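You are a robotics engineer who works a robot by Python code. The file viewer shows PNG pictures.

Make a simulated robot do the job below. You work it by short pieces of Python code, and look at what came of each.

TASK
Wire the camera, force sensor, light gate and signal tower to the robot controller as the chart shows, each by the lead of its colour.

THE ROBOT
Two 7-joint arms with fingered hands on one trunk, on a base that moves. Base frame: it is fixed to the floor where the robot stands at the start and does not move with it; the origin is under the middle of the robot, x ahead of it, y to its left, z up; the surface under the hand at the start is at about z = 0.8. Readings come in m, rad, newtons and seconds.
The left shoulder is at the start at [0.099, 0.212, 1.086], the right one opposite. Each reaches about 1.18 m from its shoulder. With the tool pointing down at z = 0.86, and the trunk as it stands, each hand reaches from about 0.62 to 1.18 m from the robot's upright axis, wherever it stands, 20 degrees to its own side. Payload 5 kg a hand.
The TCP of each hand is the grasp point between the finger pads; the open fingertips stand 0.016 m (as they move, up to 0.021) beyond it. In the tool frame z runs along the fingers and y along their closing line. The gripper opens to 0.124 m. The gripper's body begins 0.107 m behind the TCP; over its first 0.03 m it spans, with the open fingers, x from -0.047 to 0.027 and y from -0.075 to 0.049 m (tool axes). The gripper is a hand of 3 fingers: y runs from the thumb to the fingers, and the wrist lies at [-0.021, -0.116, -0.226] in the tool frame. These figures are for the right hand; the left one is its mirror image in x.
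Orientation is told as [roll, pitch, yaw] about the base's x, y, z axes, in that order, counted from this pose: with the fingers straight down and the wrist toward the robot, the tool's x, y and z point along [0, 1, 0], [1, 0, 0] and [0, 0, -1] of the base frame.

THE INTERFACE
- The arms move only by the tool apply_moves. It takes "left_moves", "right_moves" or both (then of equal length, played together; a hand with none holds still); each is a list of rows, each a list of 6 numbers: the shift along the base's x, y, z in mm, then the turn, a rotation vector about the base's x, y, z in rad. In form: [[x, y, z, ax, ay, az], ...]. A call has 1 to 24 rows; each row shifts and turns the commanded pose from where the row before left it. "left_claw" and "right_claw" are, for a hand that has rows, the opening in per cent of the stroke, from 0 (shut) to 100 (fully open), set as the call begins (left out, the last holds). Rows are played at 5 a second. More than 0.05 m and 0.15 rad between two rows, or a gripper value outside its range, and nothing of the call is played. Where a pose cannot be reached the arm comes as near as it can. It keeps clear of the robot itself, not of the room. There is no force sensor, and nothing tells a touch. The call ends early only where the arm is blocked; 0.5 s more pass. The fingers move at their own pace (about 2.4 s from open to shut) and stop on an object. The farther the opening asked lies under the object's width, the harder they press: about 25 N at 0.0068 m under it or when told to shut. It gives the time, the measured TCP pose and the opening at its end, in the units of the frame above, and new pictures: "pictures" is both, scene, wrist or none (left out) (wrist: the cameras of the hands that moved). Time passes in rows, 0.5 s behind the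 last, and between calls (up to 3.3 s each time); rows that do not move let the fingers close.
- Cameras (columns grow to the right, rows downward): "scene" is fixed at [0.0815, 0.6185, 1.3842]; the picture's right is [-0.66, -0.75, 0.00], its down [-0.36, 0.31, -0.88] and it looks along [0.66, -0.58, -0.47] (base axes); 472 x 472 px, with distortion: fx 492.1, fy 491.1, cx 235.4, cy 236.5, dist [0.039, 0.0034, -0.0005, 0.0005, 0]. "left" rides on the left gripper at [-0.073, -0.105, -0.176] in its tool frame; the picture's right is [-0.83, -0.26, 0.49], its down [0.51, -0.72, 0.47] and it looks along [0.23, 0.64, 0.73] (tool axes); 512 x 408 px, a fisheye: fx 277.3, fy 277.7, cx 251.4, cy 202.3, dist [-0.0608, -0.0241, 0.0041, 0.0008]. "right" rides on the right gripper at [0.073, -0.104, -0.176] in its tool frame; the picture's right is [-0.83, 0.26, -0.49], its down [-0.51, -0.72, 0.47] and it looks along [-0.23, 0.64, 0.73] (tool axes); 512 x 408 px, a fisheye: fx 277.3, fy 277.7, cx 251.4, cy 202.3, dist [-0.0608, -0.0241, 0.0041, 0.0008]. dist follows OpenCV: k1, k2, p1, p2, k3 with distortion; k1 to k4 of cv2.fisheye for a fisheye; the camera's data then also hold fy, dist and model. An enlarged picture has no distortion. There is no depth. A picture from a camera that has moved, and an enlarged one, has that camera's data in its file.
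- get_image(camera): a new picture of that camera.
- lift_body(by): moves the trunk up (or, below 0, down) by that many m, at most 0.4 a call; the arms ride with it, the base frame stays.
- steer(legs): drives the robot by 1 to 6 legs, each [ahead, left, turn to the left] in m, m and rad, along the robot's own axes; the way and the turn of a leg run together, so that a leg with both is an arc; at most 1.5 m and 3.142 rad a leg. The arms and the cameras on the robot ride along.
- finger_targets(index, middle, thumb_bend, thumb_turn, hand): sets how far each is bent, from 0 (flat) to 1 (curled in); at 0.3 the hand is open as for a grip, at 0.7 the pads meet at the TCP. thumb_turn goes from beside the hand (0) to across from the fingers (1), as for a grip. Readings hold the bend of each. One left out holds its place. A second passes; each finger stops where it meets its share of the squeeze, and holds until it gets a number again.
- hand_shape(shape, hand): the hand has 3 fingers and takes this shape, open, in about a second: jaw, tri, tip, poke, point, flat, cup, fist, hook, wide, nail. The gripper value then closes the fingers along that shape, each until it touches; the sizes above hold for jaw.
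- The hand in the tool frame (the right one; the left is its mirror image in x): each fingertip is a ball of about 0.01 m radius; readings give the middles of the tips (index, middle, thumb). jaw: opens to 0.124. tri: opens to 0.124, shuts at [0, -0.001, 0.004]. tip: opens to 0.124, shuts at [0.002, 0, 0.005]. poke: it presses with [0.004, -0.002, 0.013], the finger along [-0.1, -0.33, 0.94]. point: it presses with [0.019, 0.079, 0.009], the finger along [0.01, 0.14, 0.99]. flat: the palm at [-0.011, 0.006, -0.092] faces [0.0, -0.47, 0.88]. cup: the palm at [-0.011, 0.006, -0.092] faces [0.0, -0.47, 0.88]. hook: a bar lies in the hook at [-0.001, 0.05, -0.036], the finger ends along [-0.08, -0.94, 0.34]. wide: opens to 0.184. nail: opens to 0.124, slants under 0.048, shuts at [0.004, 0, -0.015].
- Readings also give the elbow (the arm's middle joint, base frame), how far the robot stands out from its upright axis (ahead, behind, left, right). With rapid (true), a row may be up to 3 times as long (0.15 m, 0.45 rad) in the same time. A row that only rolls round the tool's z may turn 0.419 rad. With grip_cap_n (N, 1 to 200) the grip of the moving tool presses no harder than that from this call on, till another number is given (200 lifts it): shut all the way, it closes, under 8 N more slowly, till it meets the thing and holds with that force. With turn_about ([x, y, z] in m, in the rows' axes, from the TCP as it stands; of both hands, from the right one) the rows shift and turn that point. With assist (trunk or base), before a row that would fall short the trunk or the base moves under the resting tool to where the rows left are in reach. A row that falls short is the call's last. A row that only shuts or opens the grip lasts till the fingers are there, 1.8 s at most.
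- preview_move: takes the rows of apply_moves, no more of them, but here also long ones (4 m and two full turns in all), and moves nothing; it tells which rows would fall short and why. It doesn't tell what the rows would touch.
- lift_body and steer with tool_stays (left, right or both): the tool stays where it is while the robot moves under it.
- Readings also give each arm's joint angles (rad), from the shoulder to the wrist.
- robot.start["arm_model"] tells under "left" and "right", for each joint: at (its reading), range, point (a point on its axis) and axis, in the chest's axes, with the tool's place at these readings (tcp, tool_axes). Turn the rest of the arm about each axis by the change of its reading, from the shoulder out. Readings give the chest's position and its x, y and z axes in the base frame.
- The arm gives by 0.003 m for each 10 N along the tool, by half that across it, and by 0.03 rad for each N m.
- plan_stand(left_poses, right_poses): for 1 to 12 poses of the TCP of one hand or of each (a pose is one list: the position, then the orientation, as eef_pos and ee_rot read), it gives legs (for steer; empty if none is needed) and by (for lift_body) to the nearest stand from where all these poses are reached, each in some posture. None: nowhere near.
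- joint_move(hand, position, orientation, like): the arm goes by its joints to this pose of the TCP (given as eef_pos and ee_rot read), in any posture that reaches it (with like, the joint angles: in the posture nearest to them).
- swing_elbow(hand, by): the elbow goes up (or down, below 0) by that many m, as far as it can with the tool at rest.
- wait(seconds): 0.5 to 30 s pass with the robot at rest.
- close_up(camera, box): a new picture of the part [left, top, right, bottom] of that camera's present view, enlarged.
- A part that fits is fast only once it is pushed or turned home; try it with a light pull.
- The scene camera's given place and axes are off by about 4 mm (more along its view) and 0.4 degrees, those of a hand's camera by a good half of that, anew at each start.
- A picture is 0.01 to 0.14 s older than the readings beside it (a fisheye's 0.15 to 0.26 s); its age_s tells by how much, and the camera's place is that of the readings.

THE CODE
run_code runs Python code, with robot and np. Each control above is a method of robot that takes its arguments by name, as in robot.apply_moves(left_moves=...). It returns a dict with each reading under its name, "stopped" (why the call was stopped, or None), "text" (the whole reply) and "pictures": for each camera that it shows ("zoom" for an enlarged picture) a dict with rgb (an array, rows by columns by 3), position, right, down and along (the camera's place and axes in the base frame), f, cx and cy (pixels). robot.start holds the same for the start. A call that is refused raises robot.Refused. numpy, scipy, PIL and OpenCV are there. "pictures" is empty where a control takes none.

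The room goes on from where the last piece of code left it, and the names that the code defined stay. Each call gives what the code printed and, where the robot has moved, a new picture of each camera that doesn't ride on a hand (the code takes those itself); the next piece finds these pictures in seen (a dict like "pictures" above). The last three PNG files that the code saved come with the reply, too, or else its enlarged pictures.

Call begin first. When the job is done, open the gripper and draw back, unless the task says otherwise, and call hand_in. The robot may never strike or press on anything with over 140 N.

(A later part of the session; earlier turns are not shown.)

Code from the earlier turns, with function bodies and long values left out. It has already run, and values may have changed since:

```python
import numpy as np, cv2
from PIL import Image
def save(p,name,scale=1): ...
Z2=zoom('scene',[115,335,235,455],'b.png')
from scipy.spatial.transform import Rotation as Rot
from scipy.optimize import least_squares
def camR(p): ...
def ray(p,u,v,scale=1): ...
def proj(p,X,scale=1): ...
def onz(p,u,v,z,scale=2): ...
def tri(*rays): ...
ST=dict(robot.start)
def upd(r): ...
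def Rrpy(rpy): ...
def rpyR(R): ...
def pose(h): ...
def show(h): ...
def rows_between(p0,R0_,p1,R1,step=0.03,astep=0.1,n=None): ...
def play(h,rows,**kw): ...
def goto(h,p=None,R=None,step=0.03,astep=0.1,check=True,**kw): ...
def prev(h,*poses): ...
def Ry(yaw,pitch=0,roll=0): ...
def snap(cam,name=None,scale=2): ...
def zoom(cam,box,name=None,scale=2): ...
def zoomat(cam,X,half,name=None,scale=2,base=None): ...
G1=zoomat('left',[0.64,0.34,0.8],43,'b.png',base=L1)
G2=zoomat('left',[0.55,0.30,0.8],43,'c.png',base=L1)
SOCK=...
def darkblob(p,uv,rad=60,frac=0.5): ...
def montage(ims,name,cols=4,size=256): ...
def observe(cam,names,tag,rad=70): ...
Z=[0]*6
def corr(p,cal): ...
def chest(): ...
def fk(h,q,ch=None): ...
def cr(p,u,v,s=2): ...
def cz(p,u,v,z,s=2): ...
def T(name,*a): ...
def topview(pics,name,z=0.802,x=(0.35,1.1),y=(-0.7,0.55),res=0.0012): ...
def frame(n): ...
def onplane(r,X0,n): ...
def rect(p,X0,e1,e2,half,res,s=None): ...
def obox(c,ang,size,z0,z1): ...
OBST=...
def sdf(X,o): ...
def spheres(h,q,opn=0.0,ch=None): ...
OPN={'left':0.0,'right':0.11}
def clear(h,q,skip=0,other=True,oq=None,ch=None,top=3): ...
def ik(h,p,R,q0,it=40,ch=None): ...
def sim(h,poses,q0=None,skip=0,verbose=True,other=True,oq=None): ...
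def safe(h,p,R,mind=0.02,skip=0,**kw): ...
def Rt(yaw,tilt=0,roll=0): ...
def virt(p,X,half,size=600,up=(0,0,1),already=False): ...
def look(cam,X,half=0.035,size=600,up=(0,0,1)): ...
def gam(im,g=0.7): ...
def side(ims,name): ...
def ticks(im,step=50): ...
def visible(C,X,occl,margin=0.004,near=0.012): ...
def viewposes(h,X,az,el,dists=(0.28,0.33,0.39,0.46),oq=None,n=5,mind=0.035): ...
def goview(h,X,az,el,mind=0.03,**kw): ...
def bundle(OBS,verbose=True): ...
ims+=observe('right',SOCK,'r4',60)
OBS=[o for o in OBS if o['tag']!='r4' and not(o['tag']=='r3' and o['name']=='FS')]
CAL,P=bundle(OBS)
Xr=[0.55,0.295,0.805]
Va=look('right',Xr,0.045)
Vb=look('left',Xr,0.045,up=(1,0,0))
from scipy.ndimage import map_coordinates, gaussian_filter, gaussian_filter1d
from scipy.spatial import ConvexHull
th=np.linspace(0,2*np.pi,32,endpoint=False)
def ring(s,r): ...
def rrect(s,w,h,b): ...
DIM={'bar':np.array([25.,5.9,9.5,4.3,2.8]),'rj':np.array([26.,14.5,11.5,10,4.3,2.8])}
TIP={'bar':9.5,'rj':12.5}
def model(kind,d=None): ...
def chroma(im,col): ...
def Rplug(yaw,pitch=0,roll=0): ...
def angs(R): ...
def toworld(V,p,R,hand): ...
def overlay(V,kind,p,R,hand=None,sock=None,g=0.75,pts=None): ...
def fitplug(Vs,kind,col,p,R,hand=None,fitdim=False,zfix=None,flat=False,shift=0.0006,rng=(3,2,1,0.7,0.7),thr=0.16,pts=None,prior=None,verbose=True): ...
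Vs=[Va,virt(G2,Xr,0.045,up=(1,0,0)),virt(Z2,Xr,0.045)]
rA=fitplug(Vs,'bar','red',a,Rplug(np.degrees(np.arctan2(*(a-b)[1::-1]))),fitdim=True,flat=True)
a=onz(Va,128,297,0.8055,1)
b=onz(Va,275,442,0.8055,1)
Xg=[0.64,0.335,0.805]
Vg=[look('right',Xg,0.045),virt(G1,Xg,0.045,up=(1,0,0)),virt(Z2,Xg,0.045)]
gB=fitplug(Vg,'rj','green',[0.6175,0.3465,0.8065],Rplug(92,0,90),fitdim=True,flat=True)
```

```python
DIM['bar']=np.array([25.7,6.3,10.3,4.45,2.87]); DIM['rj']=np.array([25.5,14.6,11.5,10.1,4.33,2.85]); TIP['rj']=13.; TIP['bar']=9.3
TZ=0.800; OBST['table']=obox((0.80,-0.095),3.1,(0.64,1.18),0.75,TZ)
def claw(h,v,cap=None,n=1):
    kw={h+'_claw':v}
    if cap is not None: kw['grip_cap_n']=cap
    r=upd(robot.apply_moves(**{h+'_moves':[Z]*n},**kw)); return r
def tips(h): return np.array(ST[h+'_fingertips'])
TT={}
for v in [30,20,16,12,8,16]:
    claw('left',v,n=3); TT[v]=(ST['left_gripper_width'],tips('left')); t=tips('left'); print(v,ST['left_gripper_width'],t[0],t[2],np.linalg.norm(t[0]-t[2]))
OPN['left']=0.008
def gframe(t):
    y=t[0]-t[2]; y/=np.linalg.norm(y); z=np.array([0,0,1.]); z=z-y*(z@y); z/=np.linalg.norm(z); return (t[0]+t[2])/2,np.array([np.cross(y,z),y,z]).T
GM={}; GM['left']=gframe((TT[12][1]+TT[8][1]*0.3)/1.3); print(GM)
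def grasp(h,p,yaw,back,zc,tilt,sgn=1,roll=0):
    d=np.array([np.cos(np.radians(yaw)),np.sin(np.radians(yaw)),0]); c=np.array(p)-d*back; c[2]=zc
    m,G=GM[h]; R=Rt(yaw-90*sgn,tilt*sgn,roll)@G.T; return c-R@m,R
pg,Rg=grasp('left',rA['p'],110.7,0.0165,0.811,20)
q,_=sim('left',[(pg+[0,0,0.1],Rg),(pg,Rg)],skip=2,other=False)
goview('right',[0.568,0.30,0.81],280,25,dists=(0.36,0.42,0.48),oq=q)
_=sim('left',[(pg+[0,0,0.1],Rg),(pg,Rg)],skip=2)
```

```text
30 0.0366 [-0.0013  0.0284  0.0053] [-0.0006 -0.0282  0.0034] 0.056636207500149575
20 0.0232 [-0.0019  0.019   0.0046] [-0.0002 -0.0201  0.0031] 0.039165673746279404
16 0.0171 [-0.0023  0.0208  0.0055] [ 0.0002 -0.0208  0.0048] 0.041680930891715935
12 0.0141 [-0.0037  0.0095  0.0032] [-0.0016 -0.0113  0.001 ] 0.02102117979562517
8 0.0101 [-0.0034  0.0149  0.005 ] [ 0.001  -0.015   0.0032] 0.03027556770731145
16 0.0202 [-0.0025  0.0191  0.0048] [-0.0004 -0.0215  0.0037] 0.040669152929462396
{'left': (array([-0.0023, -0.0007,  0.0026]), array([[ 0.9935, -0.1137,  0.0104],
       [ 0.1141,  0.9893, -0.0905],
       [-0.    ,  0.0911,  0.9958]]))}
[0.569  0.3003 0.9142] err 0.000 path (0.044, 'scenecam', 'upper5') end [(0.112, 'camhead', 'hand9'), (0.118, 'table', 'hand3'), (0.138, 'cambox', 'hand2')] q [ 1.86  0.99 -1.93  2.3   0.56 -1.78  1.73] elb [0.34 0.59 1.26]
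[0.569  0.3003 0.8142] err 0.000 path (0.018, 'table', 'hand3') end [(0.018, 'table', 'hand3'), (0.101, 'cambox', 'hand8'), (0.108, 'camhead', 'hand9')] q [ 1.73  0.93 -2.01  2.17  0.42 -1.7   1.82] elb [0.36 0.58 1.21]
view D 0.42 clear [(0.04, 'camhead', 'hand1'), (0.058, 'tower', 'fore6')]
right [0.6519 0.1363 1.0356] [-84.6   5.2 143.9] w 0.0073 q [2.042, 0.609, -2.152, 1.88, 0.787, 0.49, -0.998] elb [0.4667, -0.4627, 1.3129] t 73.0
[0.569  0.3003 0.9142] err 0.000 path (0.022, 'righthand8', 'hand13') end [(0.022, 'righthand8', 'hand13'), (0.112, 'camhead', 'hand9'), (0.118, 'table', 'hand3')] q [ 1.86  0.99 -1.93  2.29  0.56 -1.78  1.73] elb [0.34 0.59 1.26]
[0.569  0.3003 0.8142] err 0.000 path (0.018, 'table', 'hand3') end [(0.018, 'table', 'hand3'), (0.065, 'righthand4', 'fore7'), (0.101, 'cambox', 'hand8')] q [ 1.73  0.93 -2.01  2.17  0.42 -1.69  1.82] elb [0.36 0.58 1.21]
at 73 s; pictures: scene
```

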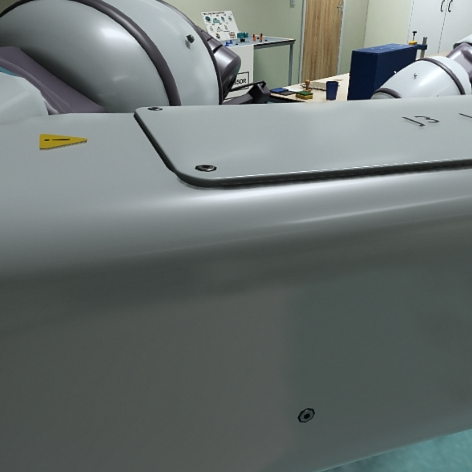

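```python
def wait(s=0.5): return upd(robot.wait(seconds=s))
for v in [16,10,18]:
    claw('left',v,n=1)
    for i in range(4):
        t=tips('left'); print(v,ST['clock'],ST['left_gripper_width'],t[0],t[2],np.linalg.norm(t[0]-t[2]).round(4),ST['left_bend'],np.array(ST['left_eef_pos']),ST['left_ee_rot']); wait(0.5)
```

```text
16 73.4 0.0202 [-0.0025  0.0191  0.0048] [-0.0004 -0.0215  0.0037] 0.0407 [0.63, 0.93, 0.64, 1.0] [0.6203 0.3006 1.0809] [0.005, -0.006, -0.006]
16 73.9 0.0202 [-0.0025  0.0191  0.0048] [-0.0004 -0.0215  0.0037] 0.0407 [0.63, 0.93, 0.64, 1.0] [0.6202 0.3009 1.0809] [0.003, -0.006, -0.006]
16 74.4 0.0202 [-0.0025  0.0191  0.0048] [-0.0004 -0.0215  0.0037] 0.0407 [0.63, 0.93, 0.64, 1.0] [0.6202 0.301  1.0809] [0.003, -0.006, -0.006]
16 74.9 0.0202 [-0.0025  0.0191  0.0048] [-0.0004 -0.0215  0.0037] 0.0407 [0.63, 0.93, 0.64, 1.0] [0.6202 0.301  1.0809] [0.003, -0.006, -0.006]
10 76.8 0.0095 [-0.0022  0.0153  0.0054] [-0.0001 -0.015   0.0041] 0.0304 [0.65, 0.93, 0.67, 1.0] [0.6202 0.301  1.0809] [0.003, -0.006, -0.006]
10 77.4 0.0105 [-0.0022  0.0153  0.0054] [-0.0006 -0.0176  0.004 ] 0.033 [0.65, 0.93, 0.66, 1.0] [0.6202 0.301  1.0809] [0.003, -0.006, -0.006]
10 77.9 0.0105 [-0.0022  0.0153  0.0054] [-0.0006 -0.0176  0.004 ] 0.033 [0.65, 0.93, 0.66, 1.0] [0.6202 0.301  1.0809] [0.003, -0.006, -0.006]
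10 78.4 0.0105 [-0.0022  0.0153  0.0054] [-0.0006 -0.0176  0.004 ] 0.033 [0.65, 0.93, 0.66, 1.0] [0.6202 0.301  1.0809] [0.003, -0.006, -0.006]
18 79.7 0.0202 [-0.0023  0.0206  0.0048] [ 0.0005 -0.0211  0.0035] 0.0418 [0.62, 0.93, 0.63, 1.0] [0.6202 0.301  1.0809] [0.003, -0.006, -0.006]
18 80.2 0.0202 [-0.0023  0.0206  0.0048] [ 0.0005 -0.0211  0.0035] 0.0418 [0.62, 0.93, 0.63, 1.0] [0.6202 0.301  1.0809] [0.003, -0.006, -0.006]
18 80.7 0.0202 [-0.0023  0.0206  0.0048] [ 0.0005 -0.0211  0.0035] 0.0418 [0.62, 0.93, 0.63, 1.0] [0.6202 0.301  1.0809] [0.003, -0.006, -0.006]
18 81.2 0.0202 [-0.0023  0.0206  0.0048] [ 0.0005 -0.0211  0.0035] 0.0418 [0.62, 0.93, 0.63, 1.0] [0.6202 0.301  1.0809] [0.003, -0.006, -0.006]
at 82 s; pictures: scene
```

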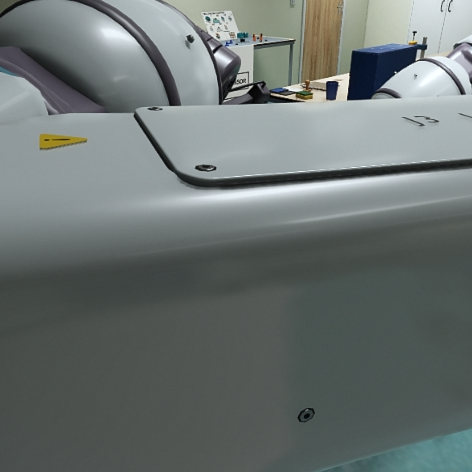

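```python
GM['left']=gframe(np.array([[-0.0022,0.0158,0.0054],[0,0,0],[-0.0002,-0.0175,0.0037]]))
pg,Rg=grasp('left',rA['p'],110.7,0.0165,0.811,20)
safe('left',pg+[-0.02,0.06,0.09],Rg); safe('left',pg+[0,0,0.02],Rg,skip=2,mind=0.015); wait(); show('left')
def drawtips(V,h,im=None,r=0.0105):
    im=gam(V['rgb']).copy() if im is None else im; t,Q=V['poses'][h]
    for i in (0,2):
        X=t+Q@tips(h)[i]; u=proj(V,X); rr=r*V['f']/np.linalg.norm(X-V['position'])
        cv2.circle(im,(int(u[0]),int(u[1])),int(rr),(255,0,255),1,cv2.LINE_AA)
    return im
Xr=[0.569,0.299,0.815]
V1=look('right',Xr,0.045); V2=look('left',Xr,0.045)
side([drawtips(V,'left',overlay(V,'bar',rA['p'],rA['R'])) for V in (V1,V2)],'a.png'); snap('right','b.png',1.5)
```

```text
left [0.5699 0.2968 0.8347] [19.9 -3.9 23.2] w 0.0205 q [1.742, 0.955, -1.962, 2.192, 0.485, -1.676, 1.735] elb [0.352, 0.5825, 1.2206] t 85.5
at 86 s; pictures: scene, a.png, b.png
```

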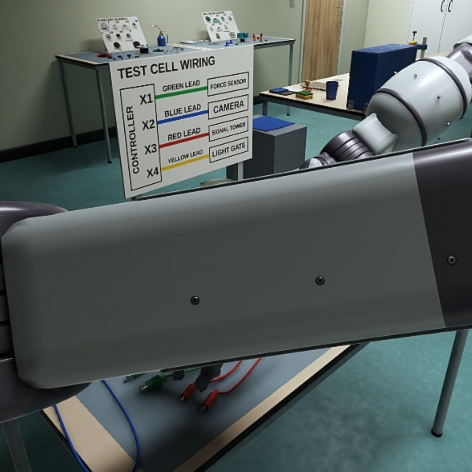

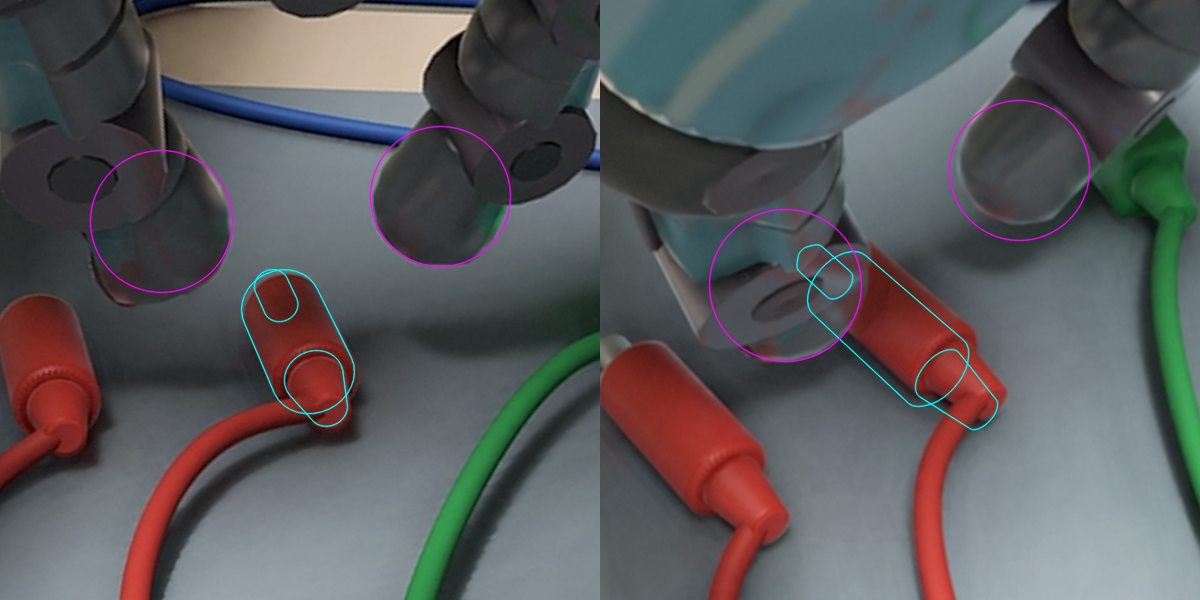

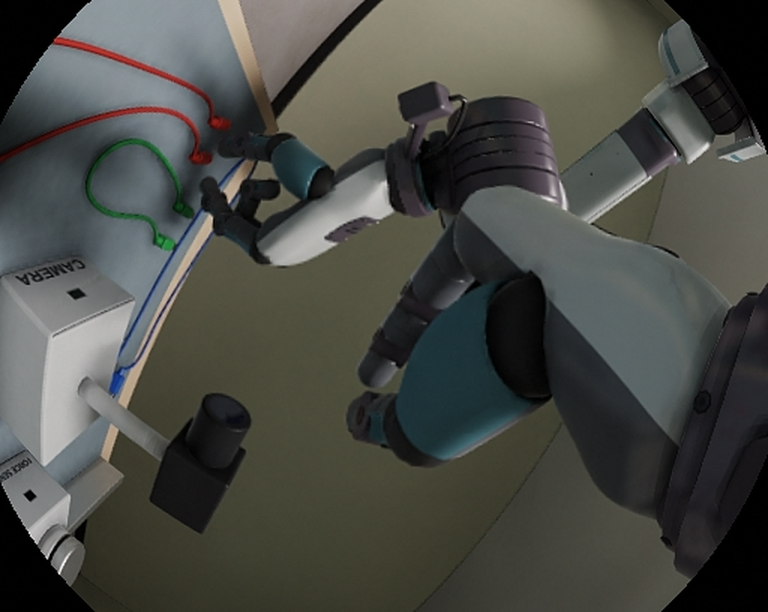

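```python
def shift(h,d,step=0.005,rv=(0,0,0),astep=0.03,**kw):
    d=np.array(d,float); rv=np.array(rv,float); n=max(1,int(np.ceil(max(np.linalg.norm(d)/step,np.linalg.norm(rv)/astep)-1e-9)))
    p0,_=pose(h); r=play(h,[list(map(float,np.r_[d/n*1000,rv/n]))]*n,**kw); wait(0.5); p1,_=pose(h)
    print('shift',(d*1000).round(1),'got',((p1-p0)*1000).round(1),'at',p1,'w',ST[h+'_gripper_width']); return r
def wtips(h):
    p,R=pose(h); return p+tips(h)@R.T
print(wtips('left')[[0,2]])
shift('left',[0,0,-0.018]); print(wtips('left')[[0,2]])
V1=look('right',Xr,0.04); V2=look('left',Xr,0.04)
side([drawtips(V,'left',overlay(V,'bar',rA['p'],rA['R'],g=0.6)) for V in (V1,V2)],'a.png')
```

```text
[[0.5893 0.3046 0.8308]
 [0.5501 0.2901 0.8302]]
shift [  0.   0. -18.] got [ -0.2   0.9 -15.9] at [0.5697 0.2977 0.8188] w 0.0215
[[0.5891 0.3055 0.8149]
 [0.5493 0.29   0.8144]]
at 87 s; pictures: scene, a.png
```

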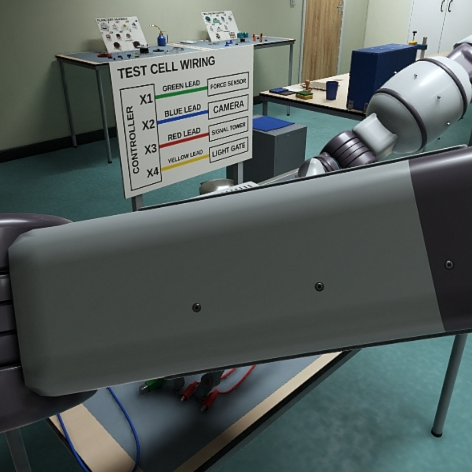

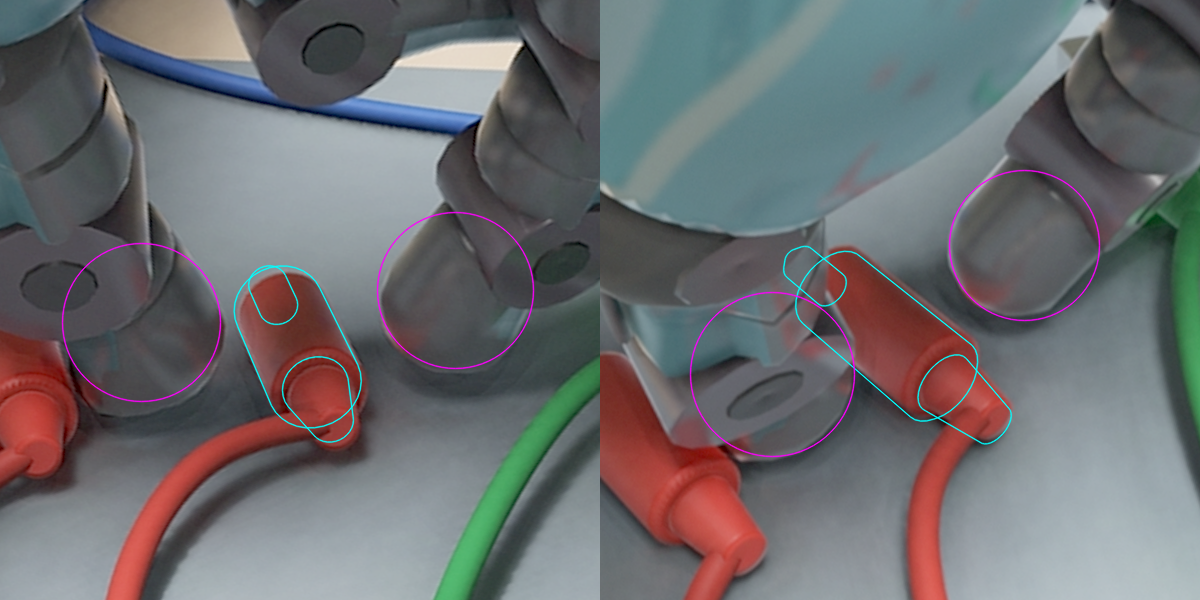

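```python
shift('left',[0,0,-0.0028]); print(wtips('left')[[0,2]])
V0=look('right',Xr,0.04); i0=drawtips(V0,'left',gam(V0['rgb'],0.6))
claw('left',0,cap=8,n=8); wait(1); print(ST['left_gripper_width'],tips('left')[[0,2]],wtips('left')[[0,2]])
V1=look('right',Xr,0.04); i1=drawtips(V1,'left',gam(V1['rgb'],0.6))
shift('left',[0,0,0.015]); print(tips('left')[[0,2]])
V2=look('right',Xr,0.04); i2=drawtips(V2,'left',gam(V2['rgb'],0.6))
side([i0,i1,i2],'a.png')
```

```text
shift [ 0.   0.  -2.8] got [ 0.6  0.4 -0.6] at [0.5703 0.2981 0.8182] w 0.0216
[[0.5897 0.3059 0.8143]
 [0.549  0.2916 0.8139]]
0.0003 [[-0.0042  0.0093  0.0062]
 [ 0.0017 -0.0148  0.0039]] [[0.5807 0.3004 0.8108]
 [0.5565 0.2951 0.8133]]
shift [ 0.  0. 15.] got [-0.5 -1.1 12. ] at [0.5705 0.2971 0.8294] w 0.0023
[[-0.0039  0.0088  0.0063]
 [ 0.0002 -0.016   0.004 ]]
at 94 s; pictures: scene, a.png
```

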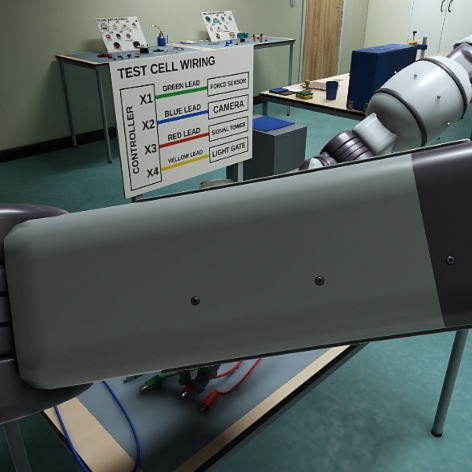

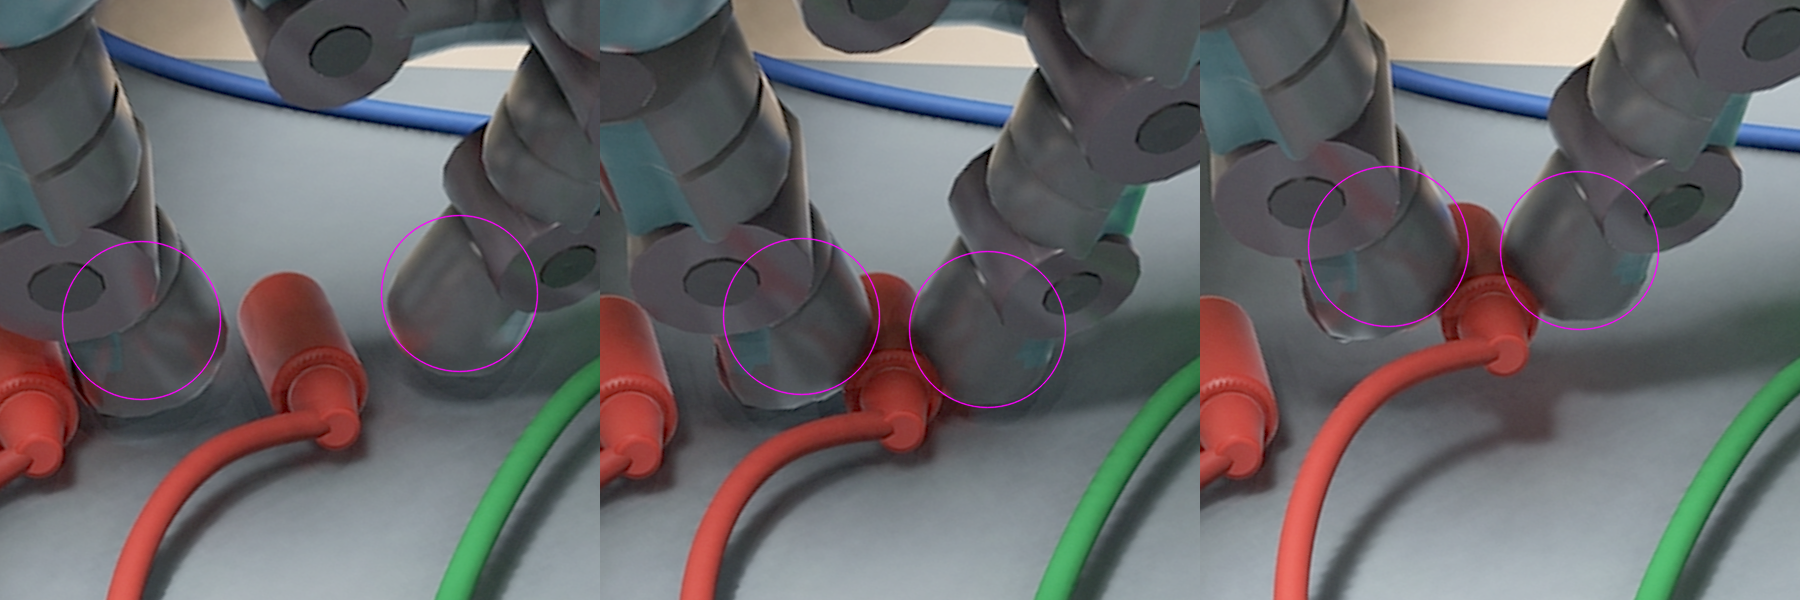

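```python
def intool(h,p,R):
    t,Q=pose(h); return Q.T@(p-t),Q.T@R
pA=rA['p']+[0,0,0.013]
V2=look('right',pA-0.012*rA['R'][:,0],0.035); V3=look('left',pA-0.012*rA['R'][:,0],0.035)
f=fitplug([V2,V3],'bar','red',pA,rA['R'],rng=(3,3,2,1,0.7),shift=0.001)
side(f['ims'],'a.png')
H=intool('left',f['p'],f['R']); print(H[0]*1000,H[1][:,0])
t=tips('left'); print([(H[1].T@(t[i]-H[0])*1000).round(1) for i in (0,2)])
```

```text
fit [0.5614 0.3309 0.8061] [108.2   0.3  -0.1] n [53, 71] med 0.3 offs [[-2.7, -1.9], [7.8, 0.9]] 
[24.5481  3.3885 34.0267] [0.9363 0.0877 0.34  ]
[array([-35.6,  -7.5,  16.9]), array([-34.7,  17.7,  18.8])]
at 94 s; pictures: a.png
```

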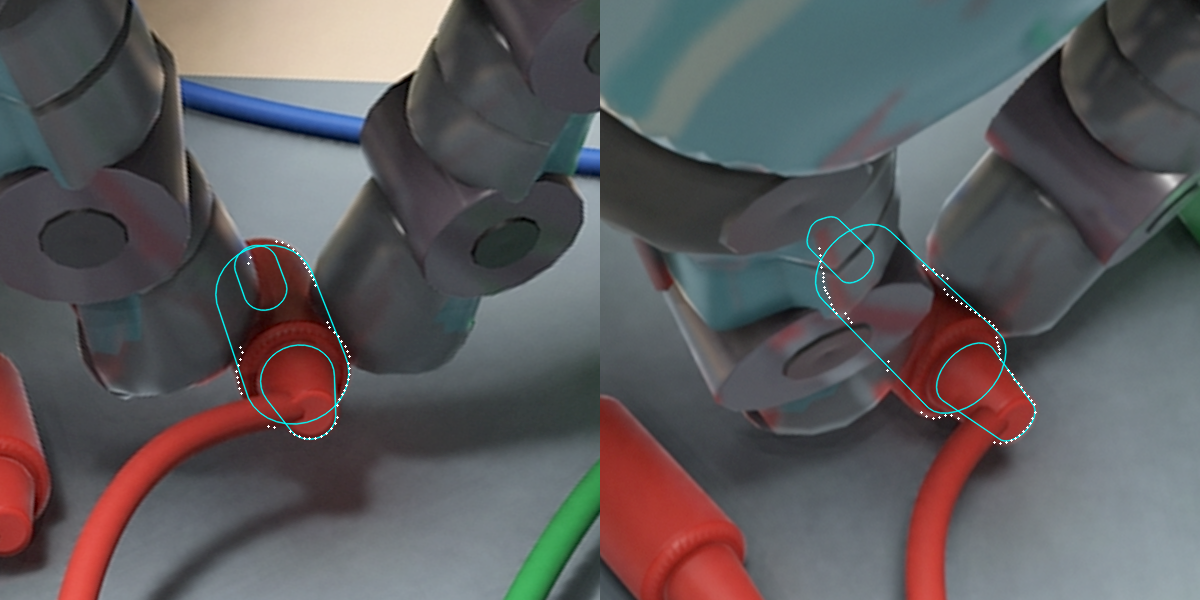

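```python
H0=intool('left',rA['p']+[0,0,0.012],rA['R'])
def hold_pose(h,H,p,R): # tool pose that puts the held plug at p,R
    Q=R@H[1].T; return np.array(p)-Q@H[0],Q
shift('left',[0,0,0.04],step=0.008)
_=sim('right',[([0.62,-0.25,1.15],Rt(110,-20,30))])
safe('right',[0.62,-0.25,1.15],Rt(110,-20,30)); show('right')
w1=hold_pose('left',H0,[0.61,0.06,0.875],Rplug(45)); w2=hold_pose('left',H0,[0.76,-0.06,0.875],Rplug(-4))
q,_=sim('left',[w1,w2])
```

```text
shift [ 0.  0. 40.] got [-0.6  1.5 40.6] at [0.5699 0.2986 0.87  ] w 0.0031
[ 0.62 -0.25  1.15] err 0.000 path (0.027, 'tower', 'hand13') end [(0.108, 'tower', 'hand1'), (0.213, 'lgp', 'hand1'), (0.26, 'st', 'hand1')] q [ 2.63  1.02 -2.54  1.7   0.03  1.22  0.91] elb [ 0.28 -0.61  1.44]
right [ 0.6211 -0.2482  1.1488] [-23.1 -27.9 121.4] w 0.0073 q [2.353, 1.141, -2.135, 1.702, -0.185, 1.227, 1.094] elb [0.2707, -0.6334, 1.3694] t 99.0
[0.5971 0.0464 0.8859] err 0.000 path (0.056, 'table', 'hand1') end [(0.071, 'table', 'hand1'), (0.116, 'cambox', 'hand0'), (0.123, 'camhead', 'hand5')] q [ 1.9   0.72 -2.03  2.23  0.37 -1.09  1.11] elb [0.44 0.5  1.26]
[ 0.7413 -0.0592  0.8859] err 0.000 path (0.052, 'camhead', 'fore7') end [(0.052, 'camhead', 'fore7'), (0.071, 'table', 'hand1'), (0.109, 'ctrl', 'hand0')] q [ 2.27  0.27 -2.53  1.65  0.86  0.12  0.48] elb [0.51 0.32 1.42]
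at 99 s; pictures: scene
```

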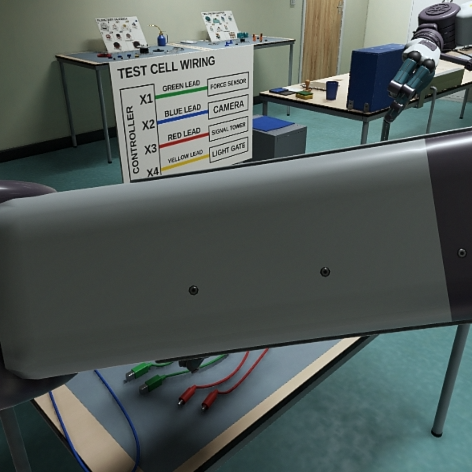

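```python
safe('left',*w1,step=0.02,astep=0.07); show('left')
safe('left',*w2,step=0.02,astep=0.07); show('left'); print(clear('left',ST['left_joint angles']))
def held(h,H):
    t,Q=pose(h); return t+Q@H[0],Q@H[1]
p,R=held('left',H0)
goview('right',p,275,35)
V1=look('right',p-0.005*R[:,0],0.035); V2=look('left',p-0.02*R[:,0],0.035)
side([drawtips(V,'left',overlay(V,'bar',p,R,g=0.7)) for V in (V1,V2)],'a.png'); snap('right','b.png',1.5)
```

```text
left [0.5972 0.0473 0.8894] [ 19.9  -3.4 -42.5] w 0.0 q [1.901, 0.723, -2.021, 2.238, 0.387, -1.096, 1.089] elb [0.4343, 0.5033, 1.2615] t 102.9
left [ 0.741  -0.0576  0.8861] [ 20.1  -4.4 -91.3] w 0.0 q [2.272, 0.281, -2.513, 1.656, 0.817, 0.113, 0.513] elb [0.5086, 0.3263, 1.4126] t 106.3
[(0.05, 'camhead', 'fore7'), (0.071, 'table', 'hand1'), (0.11, 'ctrl', 'hand0')]
view D 0.28 clear [(0.038, 'lefthand9', 'hand4'), (0.047, 'lgp', 'hand13')]
right [ 0.8349 -0.0907  0.9689] [-33.6 -18.4 124. ] w 0.0073 q [1.967, 0.613, -2.023, 1.157, -0.11, 1.035, 0.735] elb [0.4633, -0.4621, 1.2872] t 109.9
at 112 s; pictures: scene, a.png, b.png
```

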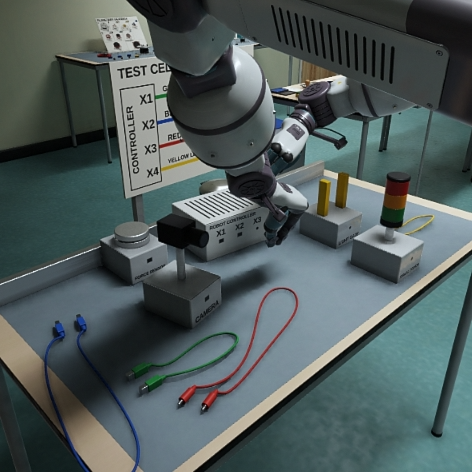

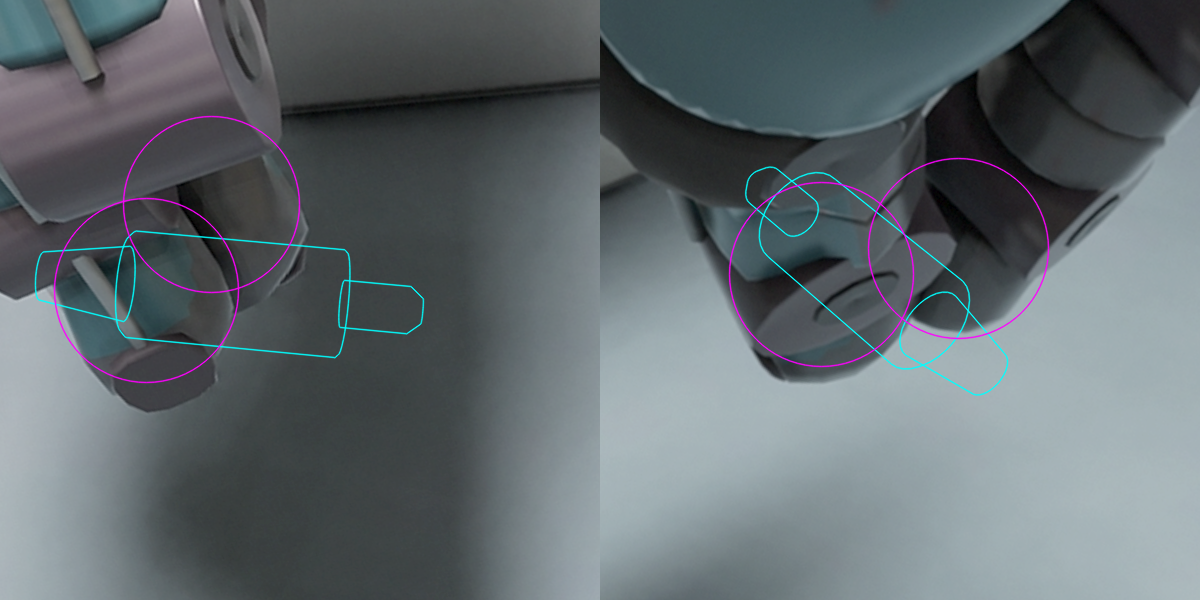

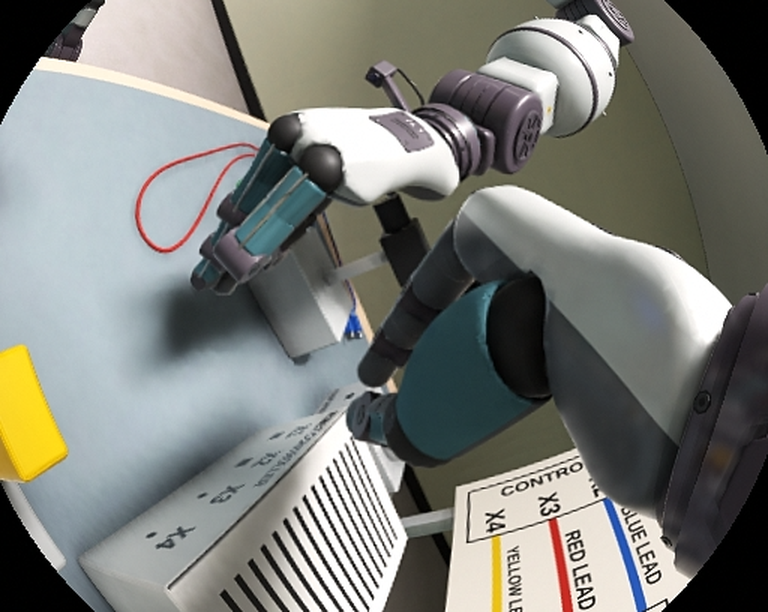

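```python
safe('right',[0.70,-0.25,1.15],Rt(110,-20,30))
safe('left',[0.62,0.05,1.0],Rt(0)); show('left')
upd(robot.hand_shape(shape='nail',hand='left')); claw('left',20,cap=200); wait(1)
p,_=pose('left'); goview('right',p+[0,0,0.015],268,8,dists=(0.33,0.39))
ims=[]
for v in [19,10,0]:
    claw('left',v); wait(1); t=tips('left'); print(v,ST['left_gripper_width'],t[0],t[2],ST['left_bend'])
    V=look('right',p+[0,0,0.025],0.06); im=drawtips(V,'left',gam(V['rgb'],0.55),r=0.01)
    tt,Q=V['poses']['left']
    for yy in np.arange(-0.05,0.051,0.01):
        for zz in np.arange(-0.05,0.011,0.01):
            u=proj(V,tt+Q@[-0.004,yy,zz]); cv2.circle(im,(int(u[0]),int(u[1])),2 if abs(zz)>1e-6 else 3,(255,255,0),-1)
    ims.append(im)
side(ims,'a.png')
```

```text
left [0.6207 0.0492 1.0004] [-0.1  0.2  0.1] w 0.0 q [2.058, 0.707, -1.869, 2.213, 0.843, -1.342, 1.658] elb [0.4418, 0.4943, 1.3291] t 121.0
view D 0.39 clear [(0.037, 'tower', 'hand13'), (0.084, 'lgp', 'hand11')]
right [ 0.7082 -0.1473  1.0386] [  6.2 -51.4  76.7] w 0.0073 q [1.96, 0.979, -2.039, 1.581, 0.363, 0.904, 1.063] elb [0.3516, -0.5934, 1.2814] t 128.6
19 0.0242 [-0.0047  0.0208 -0.0138] [-0.0026 -0.0223 -0.0166] [0.72, 0.93, 0.5, 1.0]
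10 0.0118 [-0.0059  0.0161 -0.014 ] [-0.003  -0.0172 -0.0172] [0.73, 0.93, 0.5, 1.0]
0 0.0001 [-0.0073  0.0047 -0.0149] [-0.0024 -0.0074 -0.018 ] [0.76, 1.0, 0.55, 1.0]
at 134 s; pictures: scene, a.png
```

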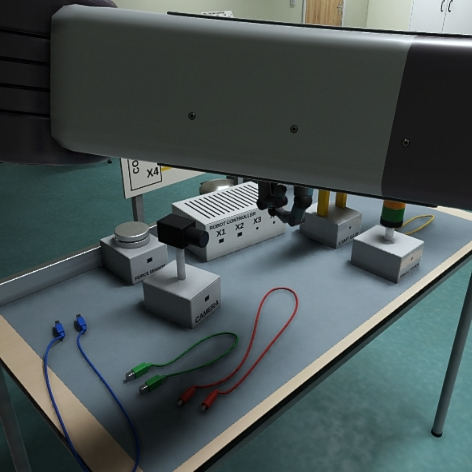

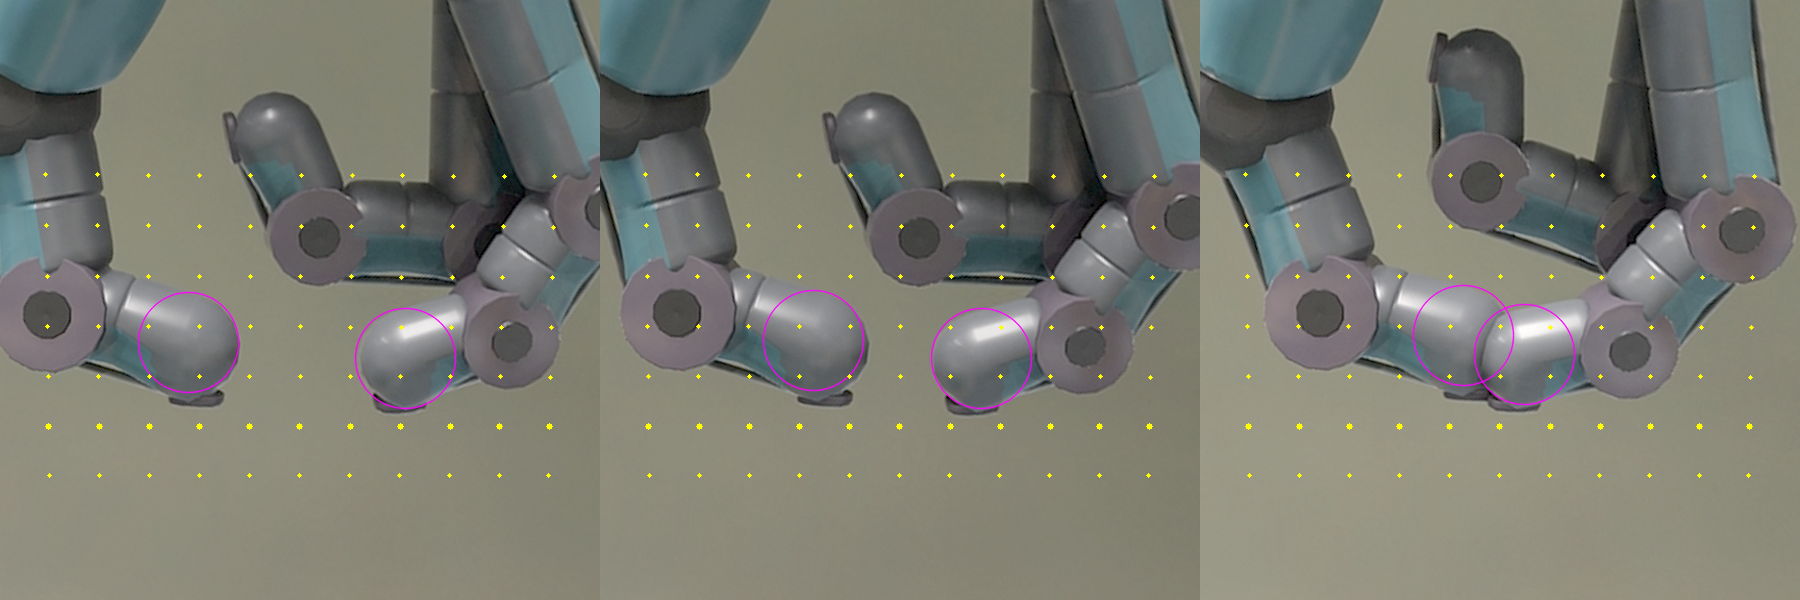

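```python
safe('right',[0.66,-0.22,1.14],Rt(100,-20,35))
upd(robot.hand_shape(shape='tip',hand='left')); claw('left',19)
safe('left',[0.60,0.34,0.93],Rt(10)); show('left'); wait()
Xr=[0.55,0.295,0.805]
Vb=look('left',Xr,0.045,up=(1,0,0)); L=snap('left')
def tablefit(Vs,kind,col,u_front,u_back,roll=0,k=0,**kw):
    z=TZ+{'bar':0.0063,'rj':0.0073 if abs(roll)>45 else 0.00575}[kind]
    a=onz(Vs[k],*u_front,z,1); b=onz(Vs[k],*u_back,z,1)
    return fitplug(Vs,kind,col,a,Rplug(np.degrees(np.arctan2(*(a-b)[1::-1])),0,roll),zfix=z,flat=True,**kw)
Image.fromarray(ticks(Vb['rgb'])).save('a.png'); topview([(L,-1,1)],'b.png',x=(0.42,0.9),y=(-0.2,0.52),res=0.0008)
```

```text
left [0.5991 0.3389 0.9288] [-0.1 -0.3  9.8] w 0.0209 q [2.044, 1.311, -2.025, 2.244, 0.681, -1.068, 1.405] elb [0.2094, 0.6664, 1.2943] t 142.6
at 143 s; pictures: scene, a.png, b.png
```

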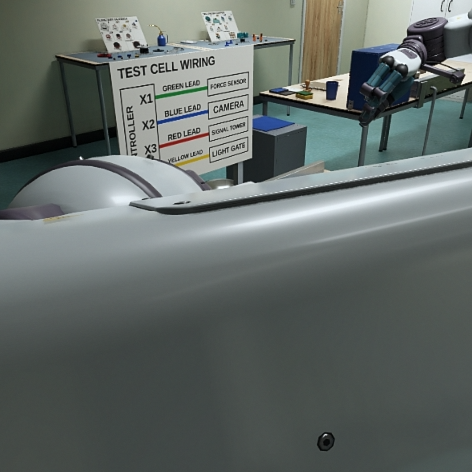

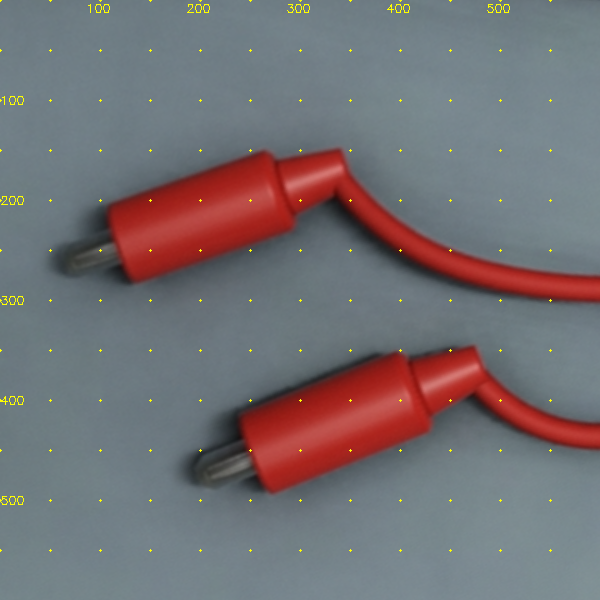

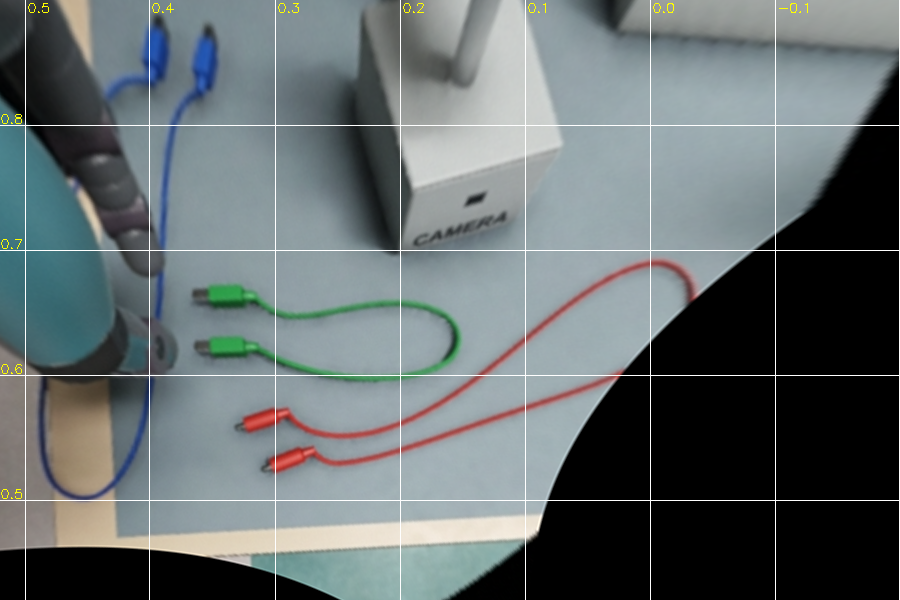

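```python
rA=tablefit([Vb],'bar','red',(120,246),(345,168)); rB=tablefit([Vb],'bar','red',(256,452),(480,366))
yaw=angs(rA['R'])[0]
pg,Rg=grasp('left',rA['p'],yaw,0.013,0.8125,0,roll=-1)
safe('left',pg+[0,0,0.025],Rg,skip=2,mind=0.015); wait(); show('left')
V=look('left',rA['p']-0.013*rA['R'][:,0],0.04); f=fitplug([V],'bar','red',rA['p'],rA['R'],zfix=TZ+0.0063,flat=True,prior=(0.002,0.02))
print(wtips('left')[[0,2]])
side([drawtips(V,'left',f['ims'][0],r=0.01)],'a.png')
```

```text
fit [0.5586 0.322  0.8064] [107.6  -0.1  -0. ] n [130] med 0.02 offs [[-0.1, -0.3]] 
fit [0.5261 0.3011 0.8064] [111.1  -0.1   0. ] n [128] med 0.05 offs [[-0.4, -0.7]] 
left [0.5633 0.3119 0.8428] [-0.1 -1.8 21.3] w 0.0209 q [1.827, 1.185, -2.065, 2.262, 0.401, -1.237, 1.834] elb [0.2616, 0.6447, 1.2609] t 145.0
fit [0.5598 0.3214 0.8064] [107.3  -0.   -0.1] n [97] med 0.06 offs [[0.2, -1.0]] 
[[0.5839 0.318  0.8382]
 [0.5433 0.3042 0.8379]]
at 145 s; pictures: scene, a.png
```

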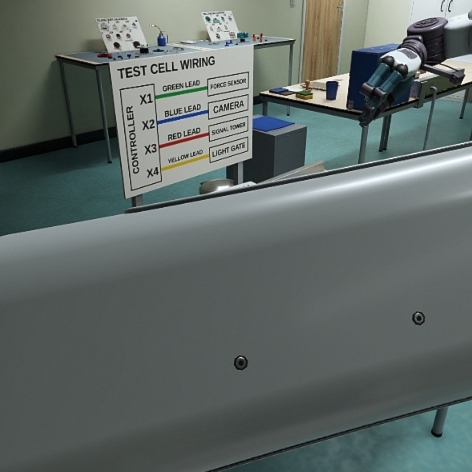

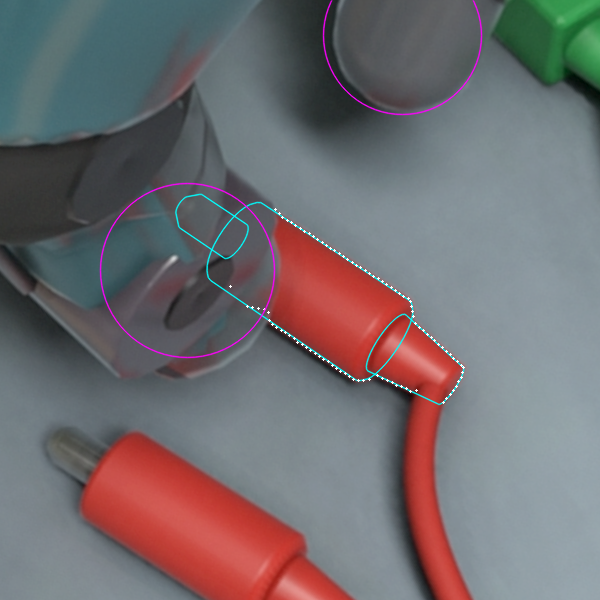

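```python
def own(h,c=(-0.008,0,0.002),half=0.035,size=400):
    t,Q=pose(h); c=np.array(c,float)*([1,1,1] if h=='left' else [-1,1,1]); return look(h,t+Q@c,half,size,up=-Q[:,2])
shift('left',[0.0008,-0.0015,-0.0262]); print(wtips('left')[[0,2]])
ims=[own('left')]
claw('left',0,cap=3,n=8); wait(1); print(ST['left_gripper_width'],tips('left')[[0,2]],wtips('left')[[0,2]]); ims.append(own('left'))
shift('left',[0,0,0.010]); print(tips('left')[[0,2]]); ims.append(own('left'))
wait(5); print(ST['left_gripper_width'],tips('left')[[0,2]]); ims.append(own('left'))
side([ticks(gam(V['rgb'])) for V in ims],'a.png')
```

```text
shift [  0.8  -1.5 -26.2] got [ -0.1  -2.1 -24.8] at [0.5632 0.3098 0.818 ] w 0.0237
[[0.5837 0.3158 0.8133]
 [0.5424 0.3022 0.8142]]
0.0075 [[-0.0029  0.0104  0.0051]
 [-0.0002 -0.0175  0.0025]] [[0.5744 0.3106 0.8106]
 [0.5474 0.303  0.8123]]
shift [ 0.  0. 10.] got [ 0.4 -0.1 11.2] at [0.5639 0.3094 0.8266] w 0.0075
[[-0.0029  0.0104  0.0051]
 [-0.0002 -0.0175  0.0025]]
0.0048 [[-0.0032  0.0105  0.005 ]
 [-0.001  -0.0158  0.0037]]
at 157 s; pictures: scene, a.png
```

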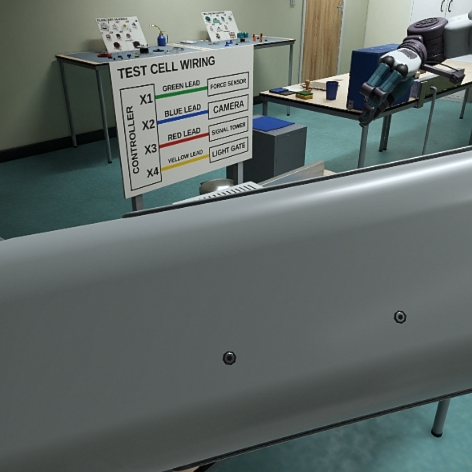

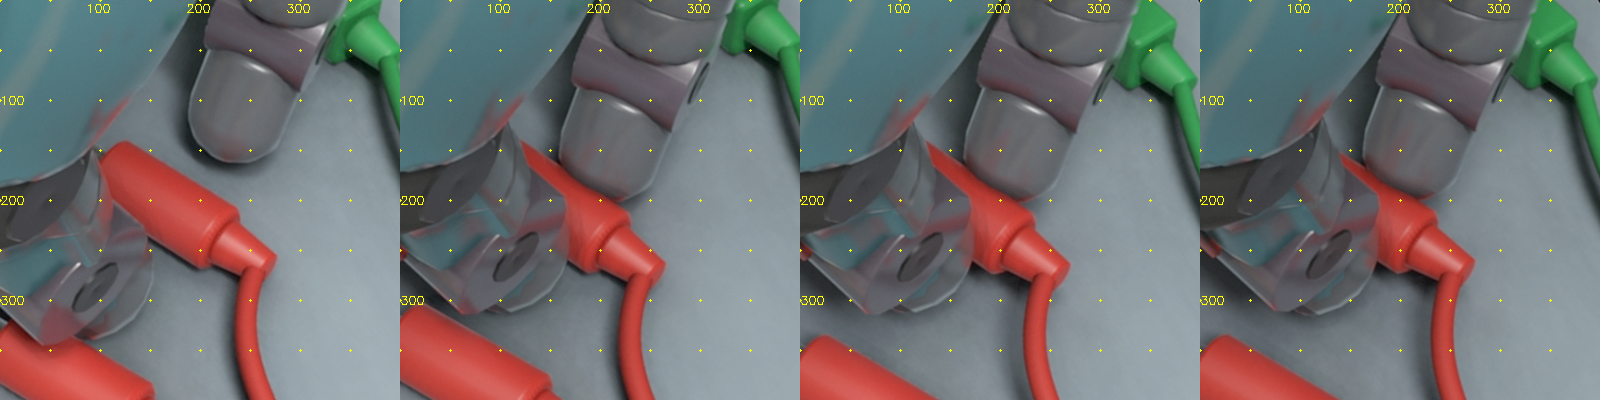

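```python
def path(h,poses,step=0.03,astep=0.1,mind=0.015,skip=0,**kw):
    q,res=sim(h,poses,skip=skip,verbose=False)
    c0=clear(h,ST[h+'_joint angles'],skip)[0][0]
    if max(r[0] for r in res)>0.004 or min(r[1][0] for r in res)<min(mind,c0-0.001):
        print('NOT MOVED',res,q.round(2)); raise RuntimeError('unsafe')
    a,A=pose(h); rows=[]; pr=[]
    for b,B in poses: b=np.array(b,float); rows+=rows_between(a,A,b,B,step,astep); pr+=rows_between(a,A,b,B,n=1); a,A=b,B
    t=robot.preview_move(**{h+'_moves':pr})['text']
    if 'every row is in reach' not in t: print(t); raise RuntimeError('reach')
    r=play(h,rows,**kw); p1,R1=pose(h)
    e=np.linalg.norm(p1-a); an=np.linalg.norm(Rot.from_matrix(R1@A.T).as_rotvec())
    if e>0.004 or an>0.03: print('OFF by',(p1-a)*1000,np.degrees(an))
    return r
w1=grasp('left',[0.585,0.10,0],60,0.013,0.824,0,roll=-1); w2=grasp('left',[0.755,-0.07,0],-4,0.013,0.824,0,roll=-1)
path('left',[w1,w2],step=0.035,astep=0.11,skip=2); show('left'); ims=[own('left')]
print(tips('left')[[0,2]],wtips('left')[[0,2]])
side([ticks(gam(V['rgb'])) for V in ims],'a.png'); snap('left','b.png',1.5)
```

```text
NOT MOVED [(np.float64(3.824584409046998e-06), (0.034, 'table', 'hand2'), [(0.036, 'table', 'hand2'), (0.081, 'camhead', 'hand9'), (0.083, 'cambox', 'hand5')]), (np.float64(0.00018667255000298706), (0.002, 'camhead', 'fore7'), [(0.034, 'camhead', 'fore6'), (0.036, 'table', 'hand2'), (0.08, 'campost', 'fore7')])] [ 2.13  0.17 -2.52  1.33  0.08  0.49  1.47]
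Traceback (most recent call last):
  File "code35", line 15, in <module>
    path('left',[w1,w2],step=0.035,astep=0.11,skip=2); show('left'); ims=[own('left')]
    ~~~~^^^^^^^^^^^^^^^^^^^^^^^^^^^^^^^^^^^^^^^^^^^^^
  File "code35", line 5, in path
    print('NOT MOVED',res,q.round(2)); raise RuntimeError('unsafe')
                                       ^^^^^^^^^^^^^^^^^^^^^^^^^^^^
RuntimeError: unsafe
at 157 s; pictures: none, as the robot has not moved
```

```python
w1=grasp('left',[0.56,0.06,0],70,0.013,0.824,0,roll=-1); w15=grasp('left',[0.64,-0.08,0],30,0.013,0.824,0,roll=-1); w2=grasp('left',[0.745,-0.10,0],0,0.013,0.824,0,roll=-1)
_=sim('left',[w1,w15,w2],skip=4)
path('left',[w1,w15,w2],step=0.035,astep=0.11,skip=2,mind=0.025); show('left'); ims=[own('left')]
print(tips('left')[[0,2]],wtips('left')[[0,2]])
side([ticks(gam(V['rgb'])) for V in ims],'a.png'); snap('left','b.png',1.5)
```

```text
[0.5566 0.0487 0.8286] err 0.000 path (0.062, 'table', 'hand5') end [(0.064, 'table', 'hand5'), (0.116, 'cambox', 'hand5'), (0.119, 'camhead', 'hand9')] q [ 1.83  0.73 -2.08  2.23  0.37 -1.11  1.65] elb [0.43 0.51 1.23]
[ 0.6301 -0.0864  0.8286] err 0.000 path (0.064, 'table', 'hand5') end [(0.064, 'table', 'hand5'), (0.08, 'st', 'hand4'), (0.095, 'camhead', 'fore6')] q [ 2.03  0.41 -2.23  1.86  0.7  -0.43  1.09] elb [0.51 0.38 1.31]
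[ 0.7332 -0.1006  0.8286] err 0.000 path (0.047, 'camhead', 'fore6') end [(0.048, 'camhead', 'fore6'), (0.064, 'table', 'hand5'), (0.088, 'lg', 'hand4')] q [ 2.15  0.13 -2.52  1.37  0.1   0.4   1.53] elb [0.53 0.26 1.36]
left [ 0.7328 -0.0993  0.8296] [ -0.2  -1.9 -86.3] w 0.0048 q [1.333, 0.351, -1.127, 1.379, 1.401, -1.098, -0.721] elb [0.4414, 0.3455, 1.0453] t 165.1
[[-0.0032  0.0105  0.005 ]
 [ 0.0003 -0.0154  0.0038]] [[ 0.7303 -0.1101  0.825 ]
 [ 0.7321 -0.084   0.8253]]
at 165 s; pictures: scene, a.png, b.png
```

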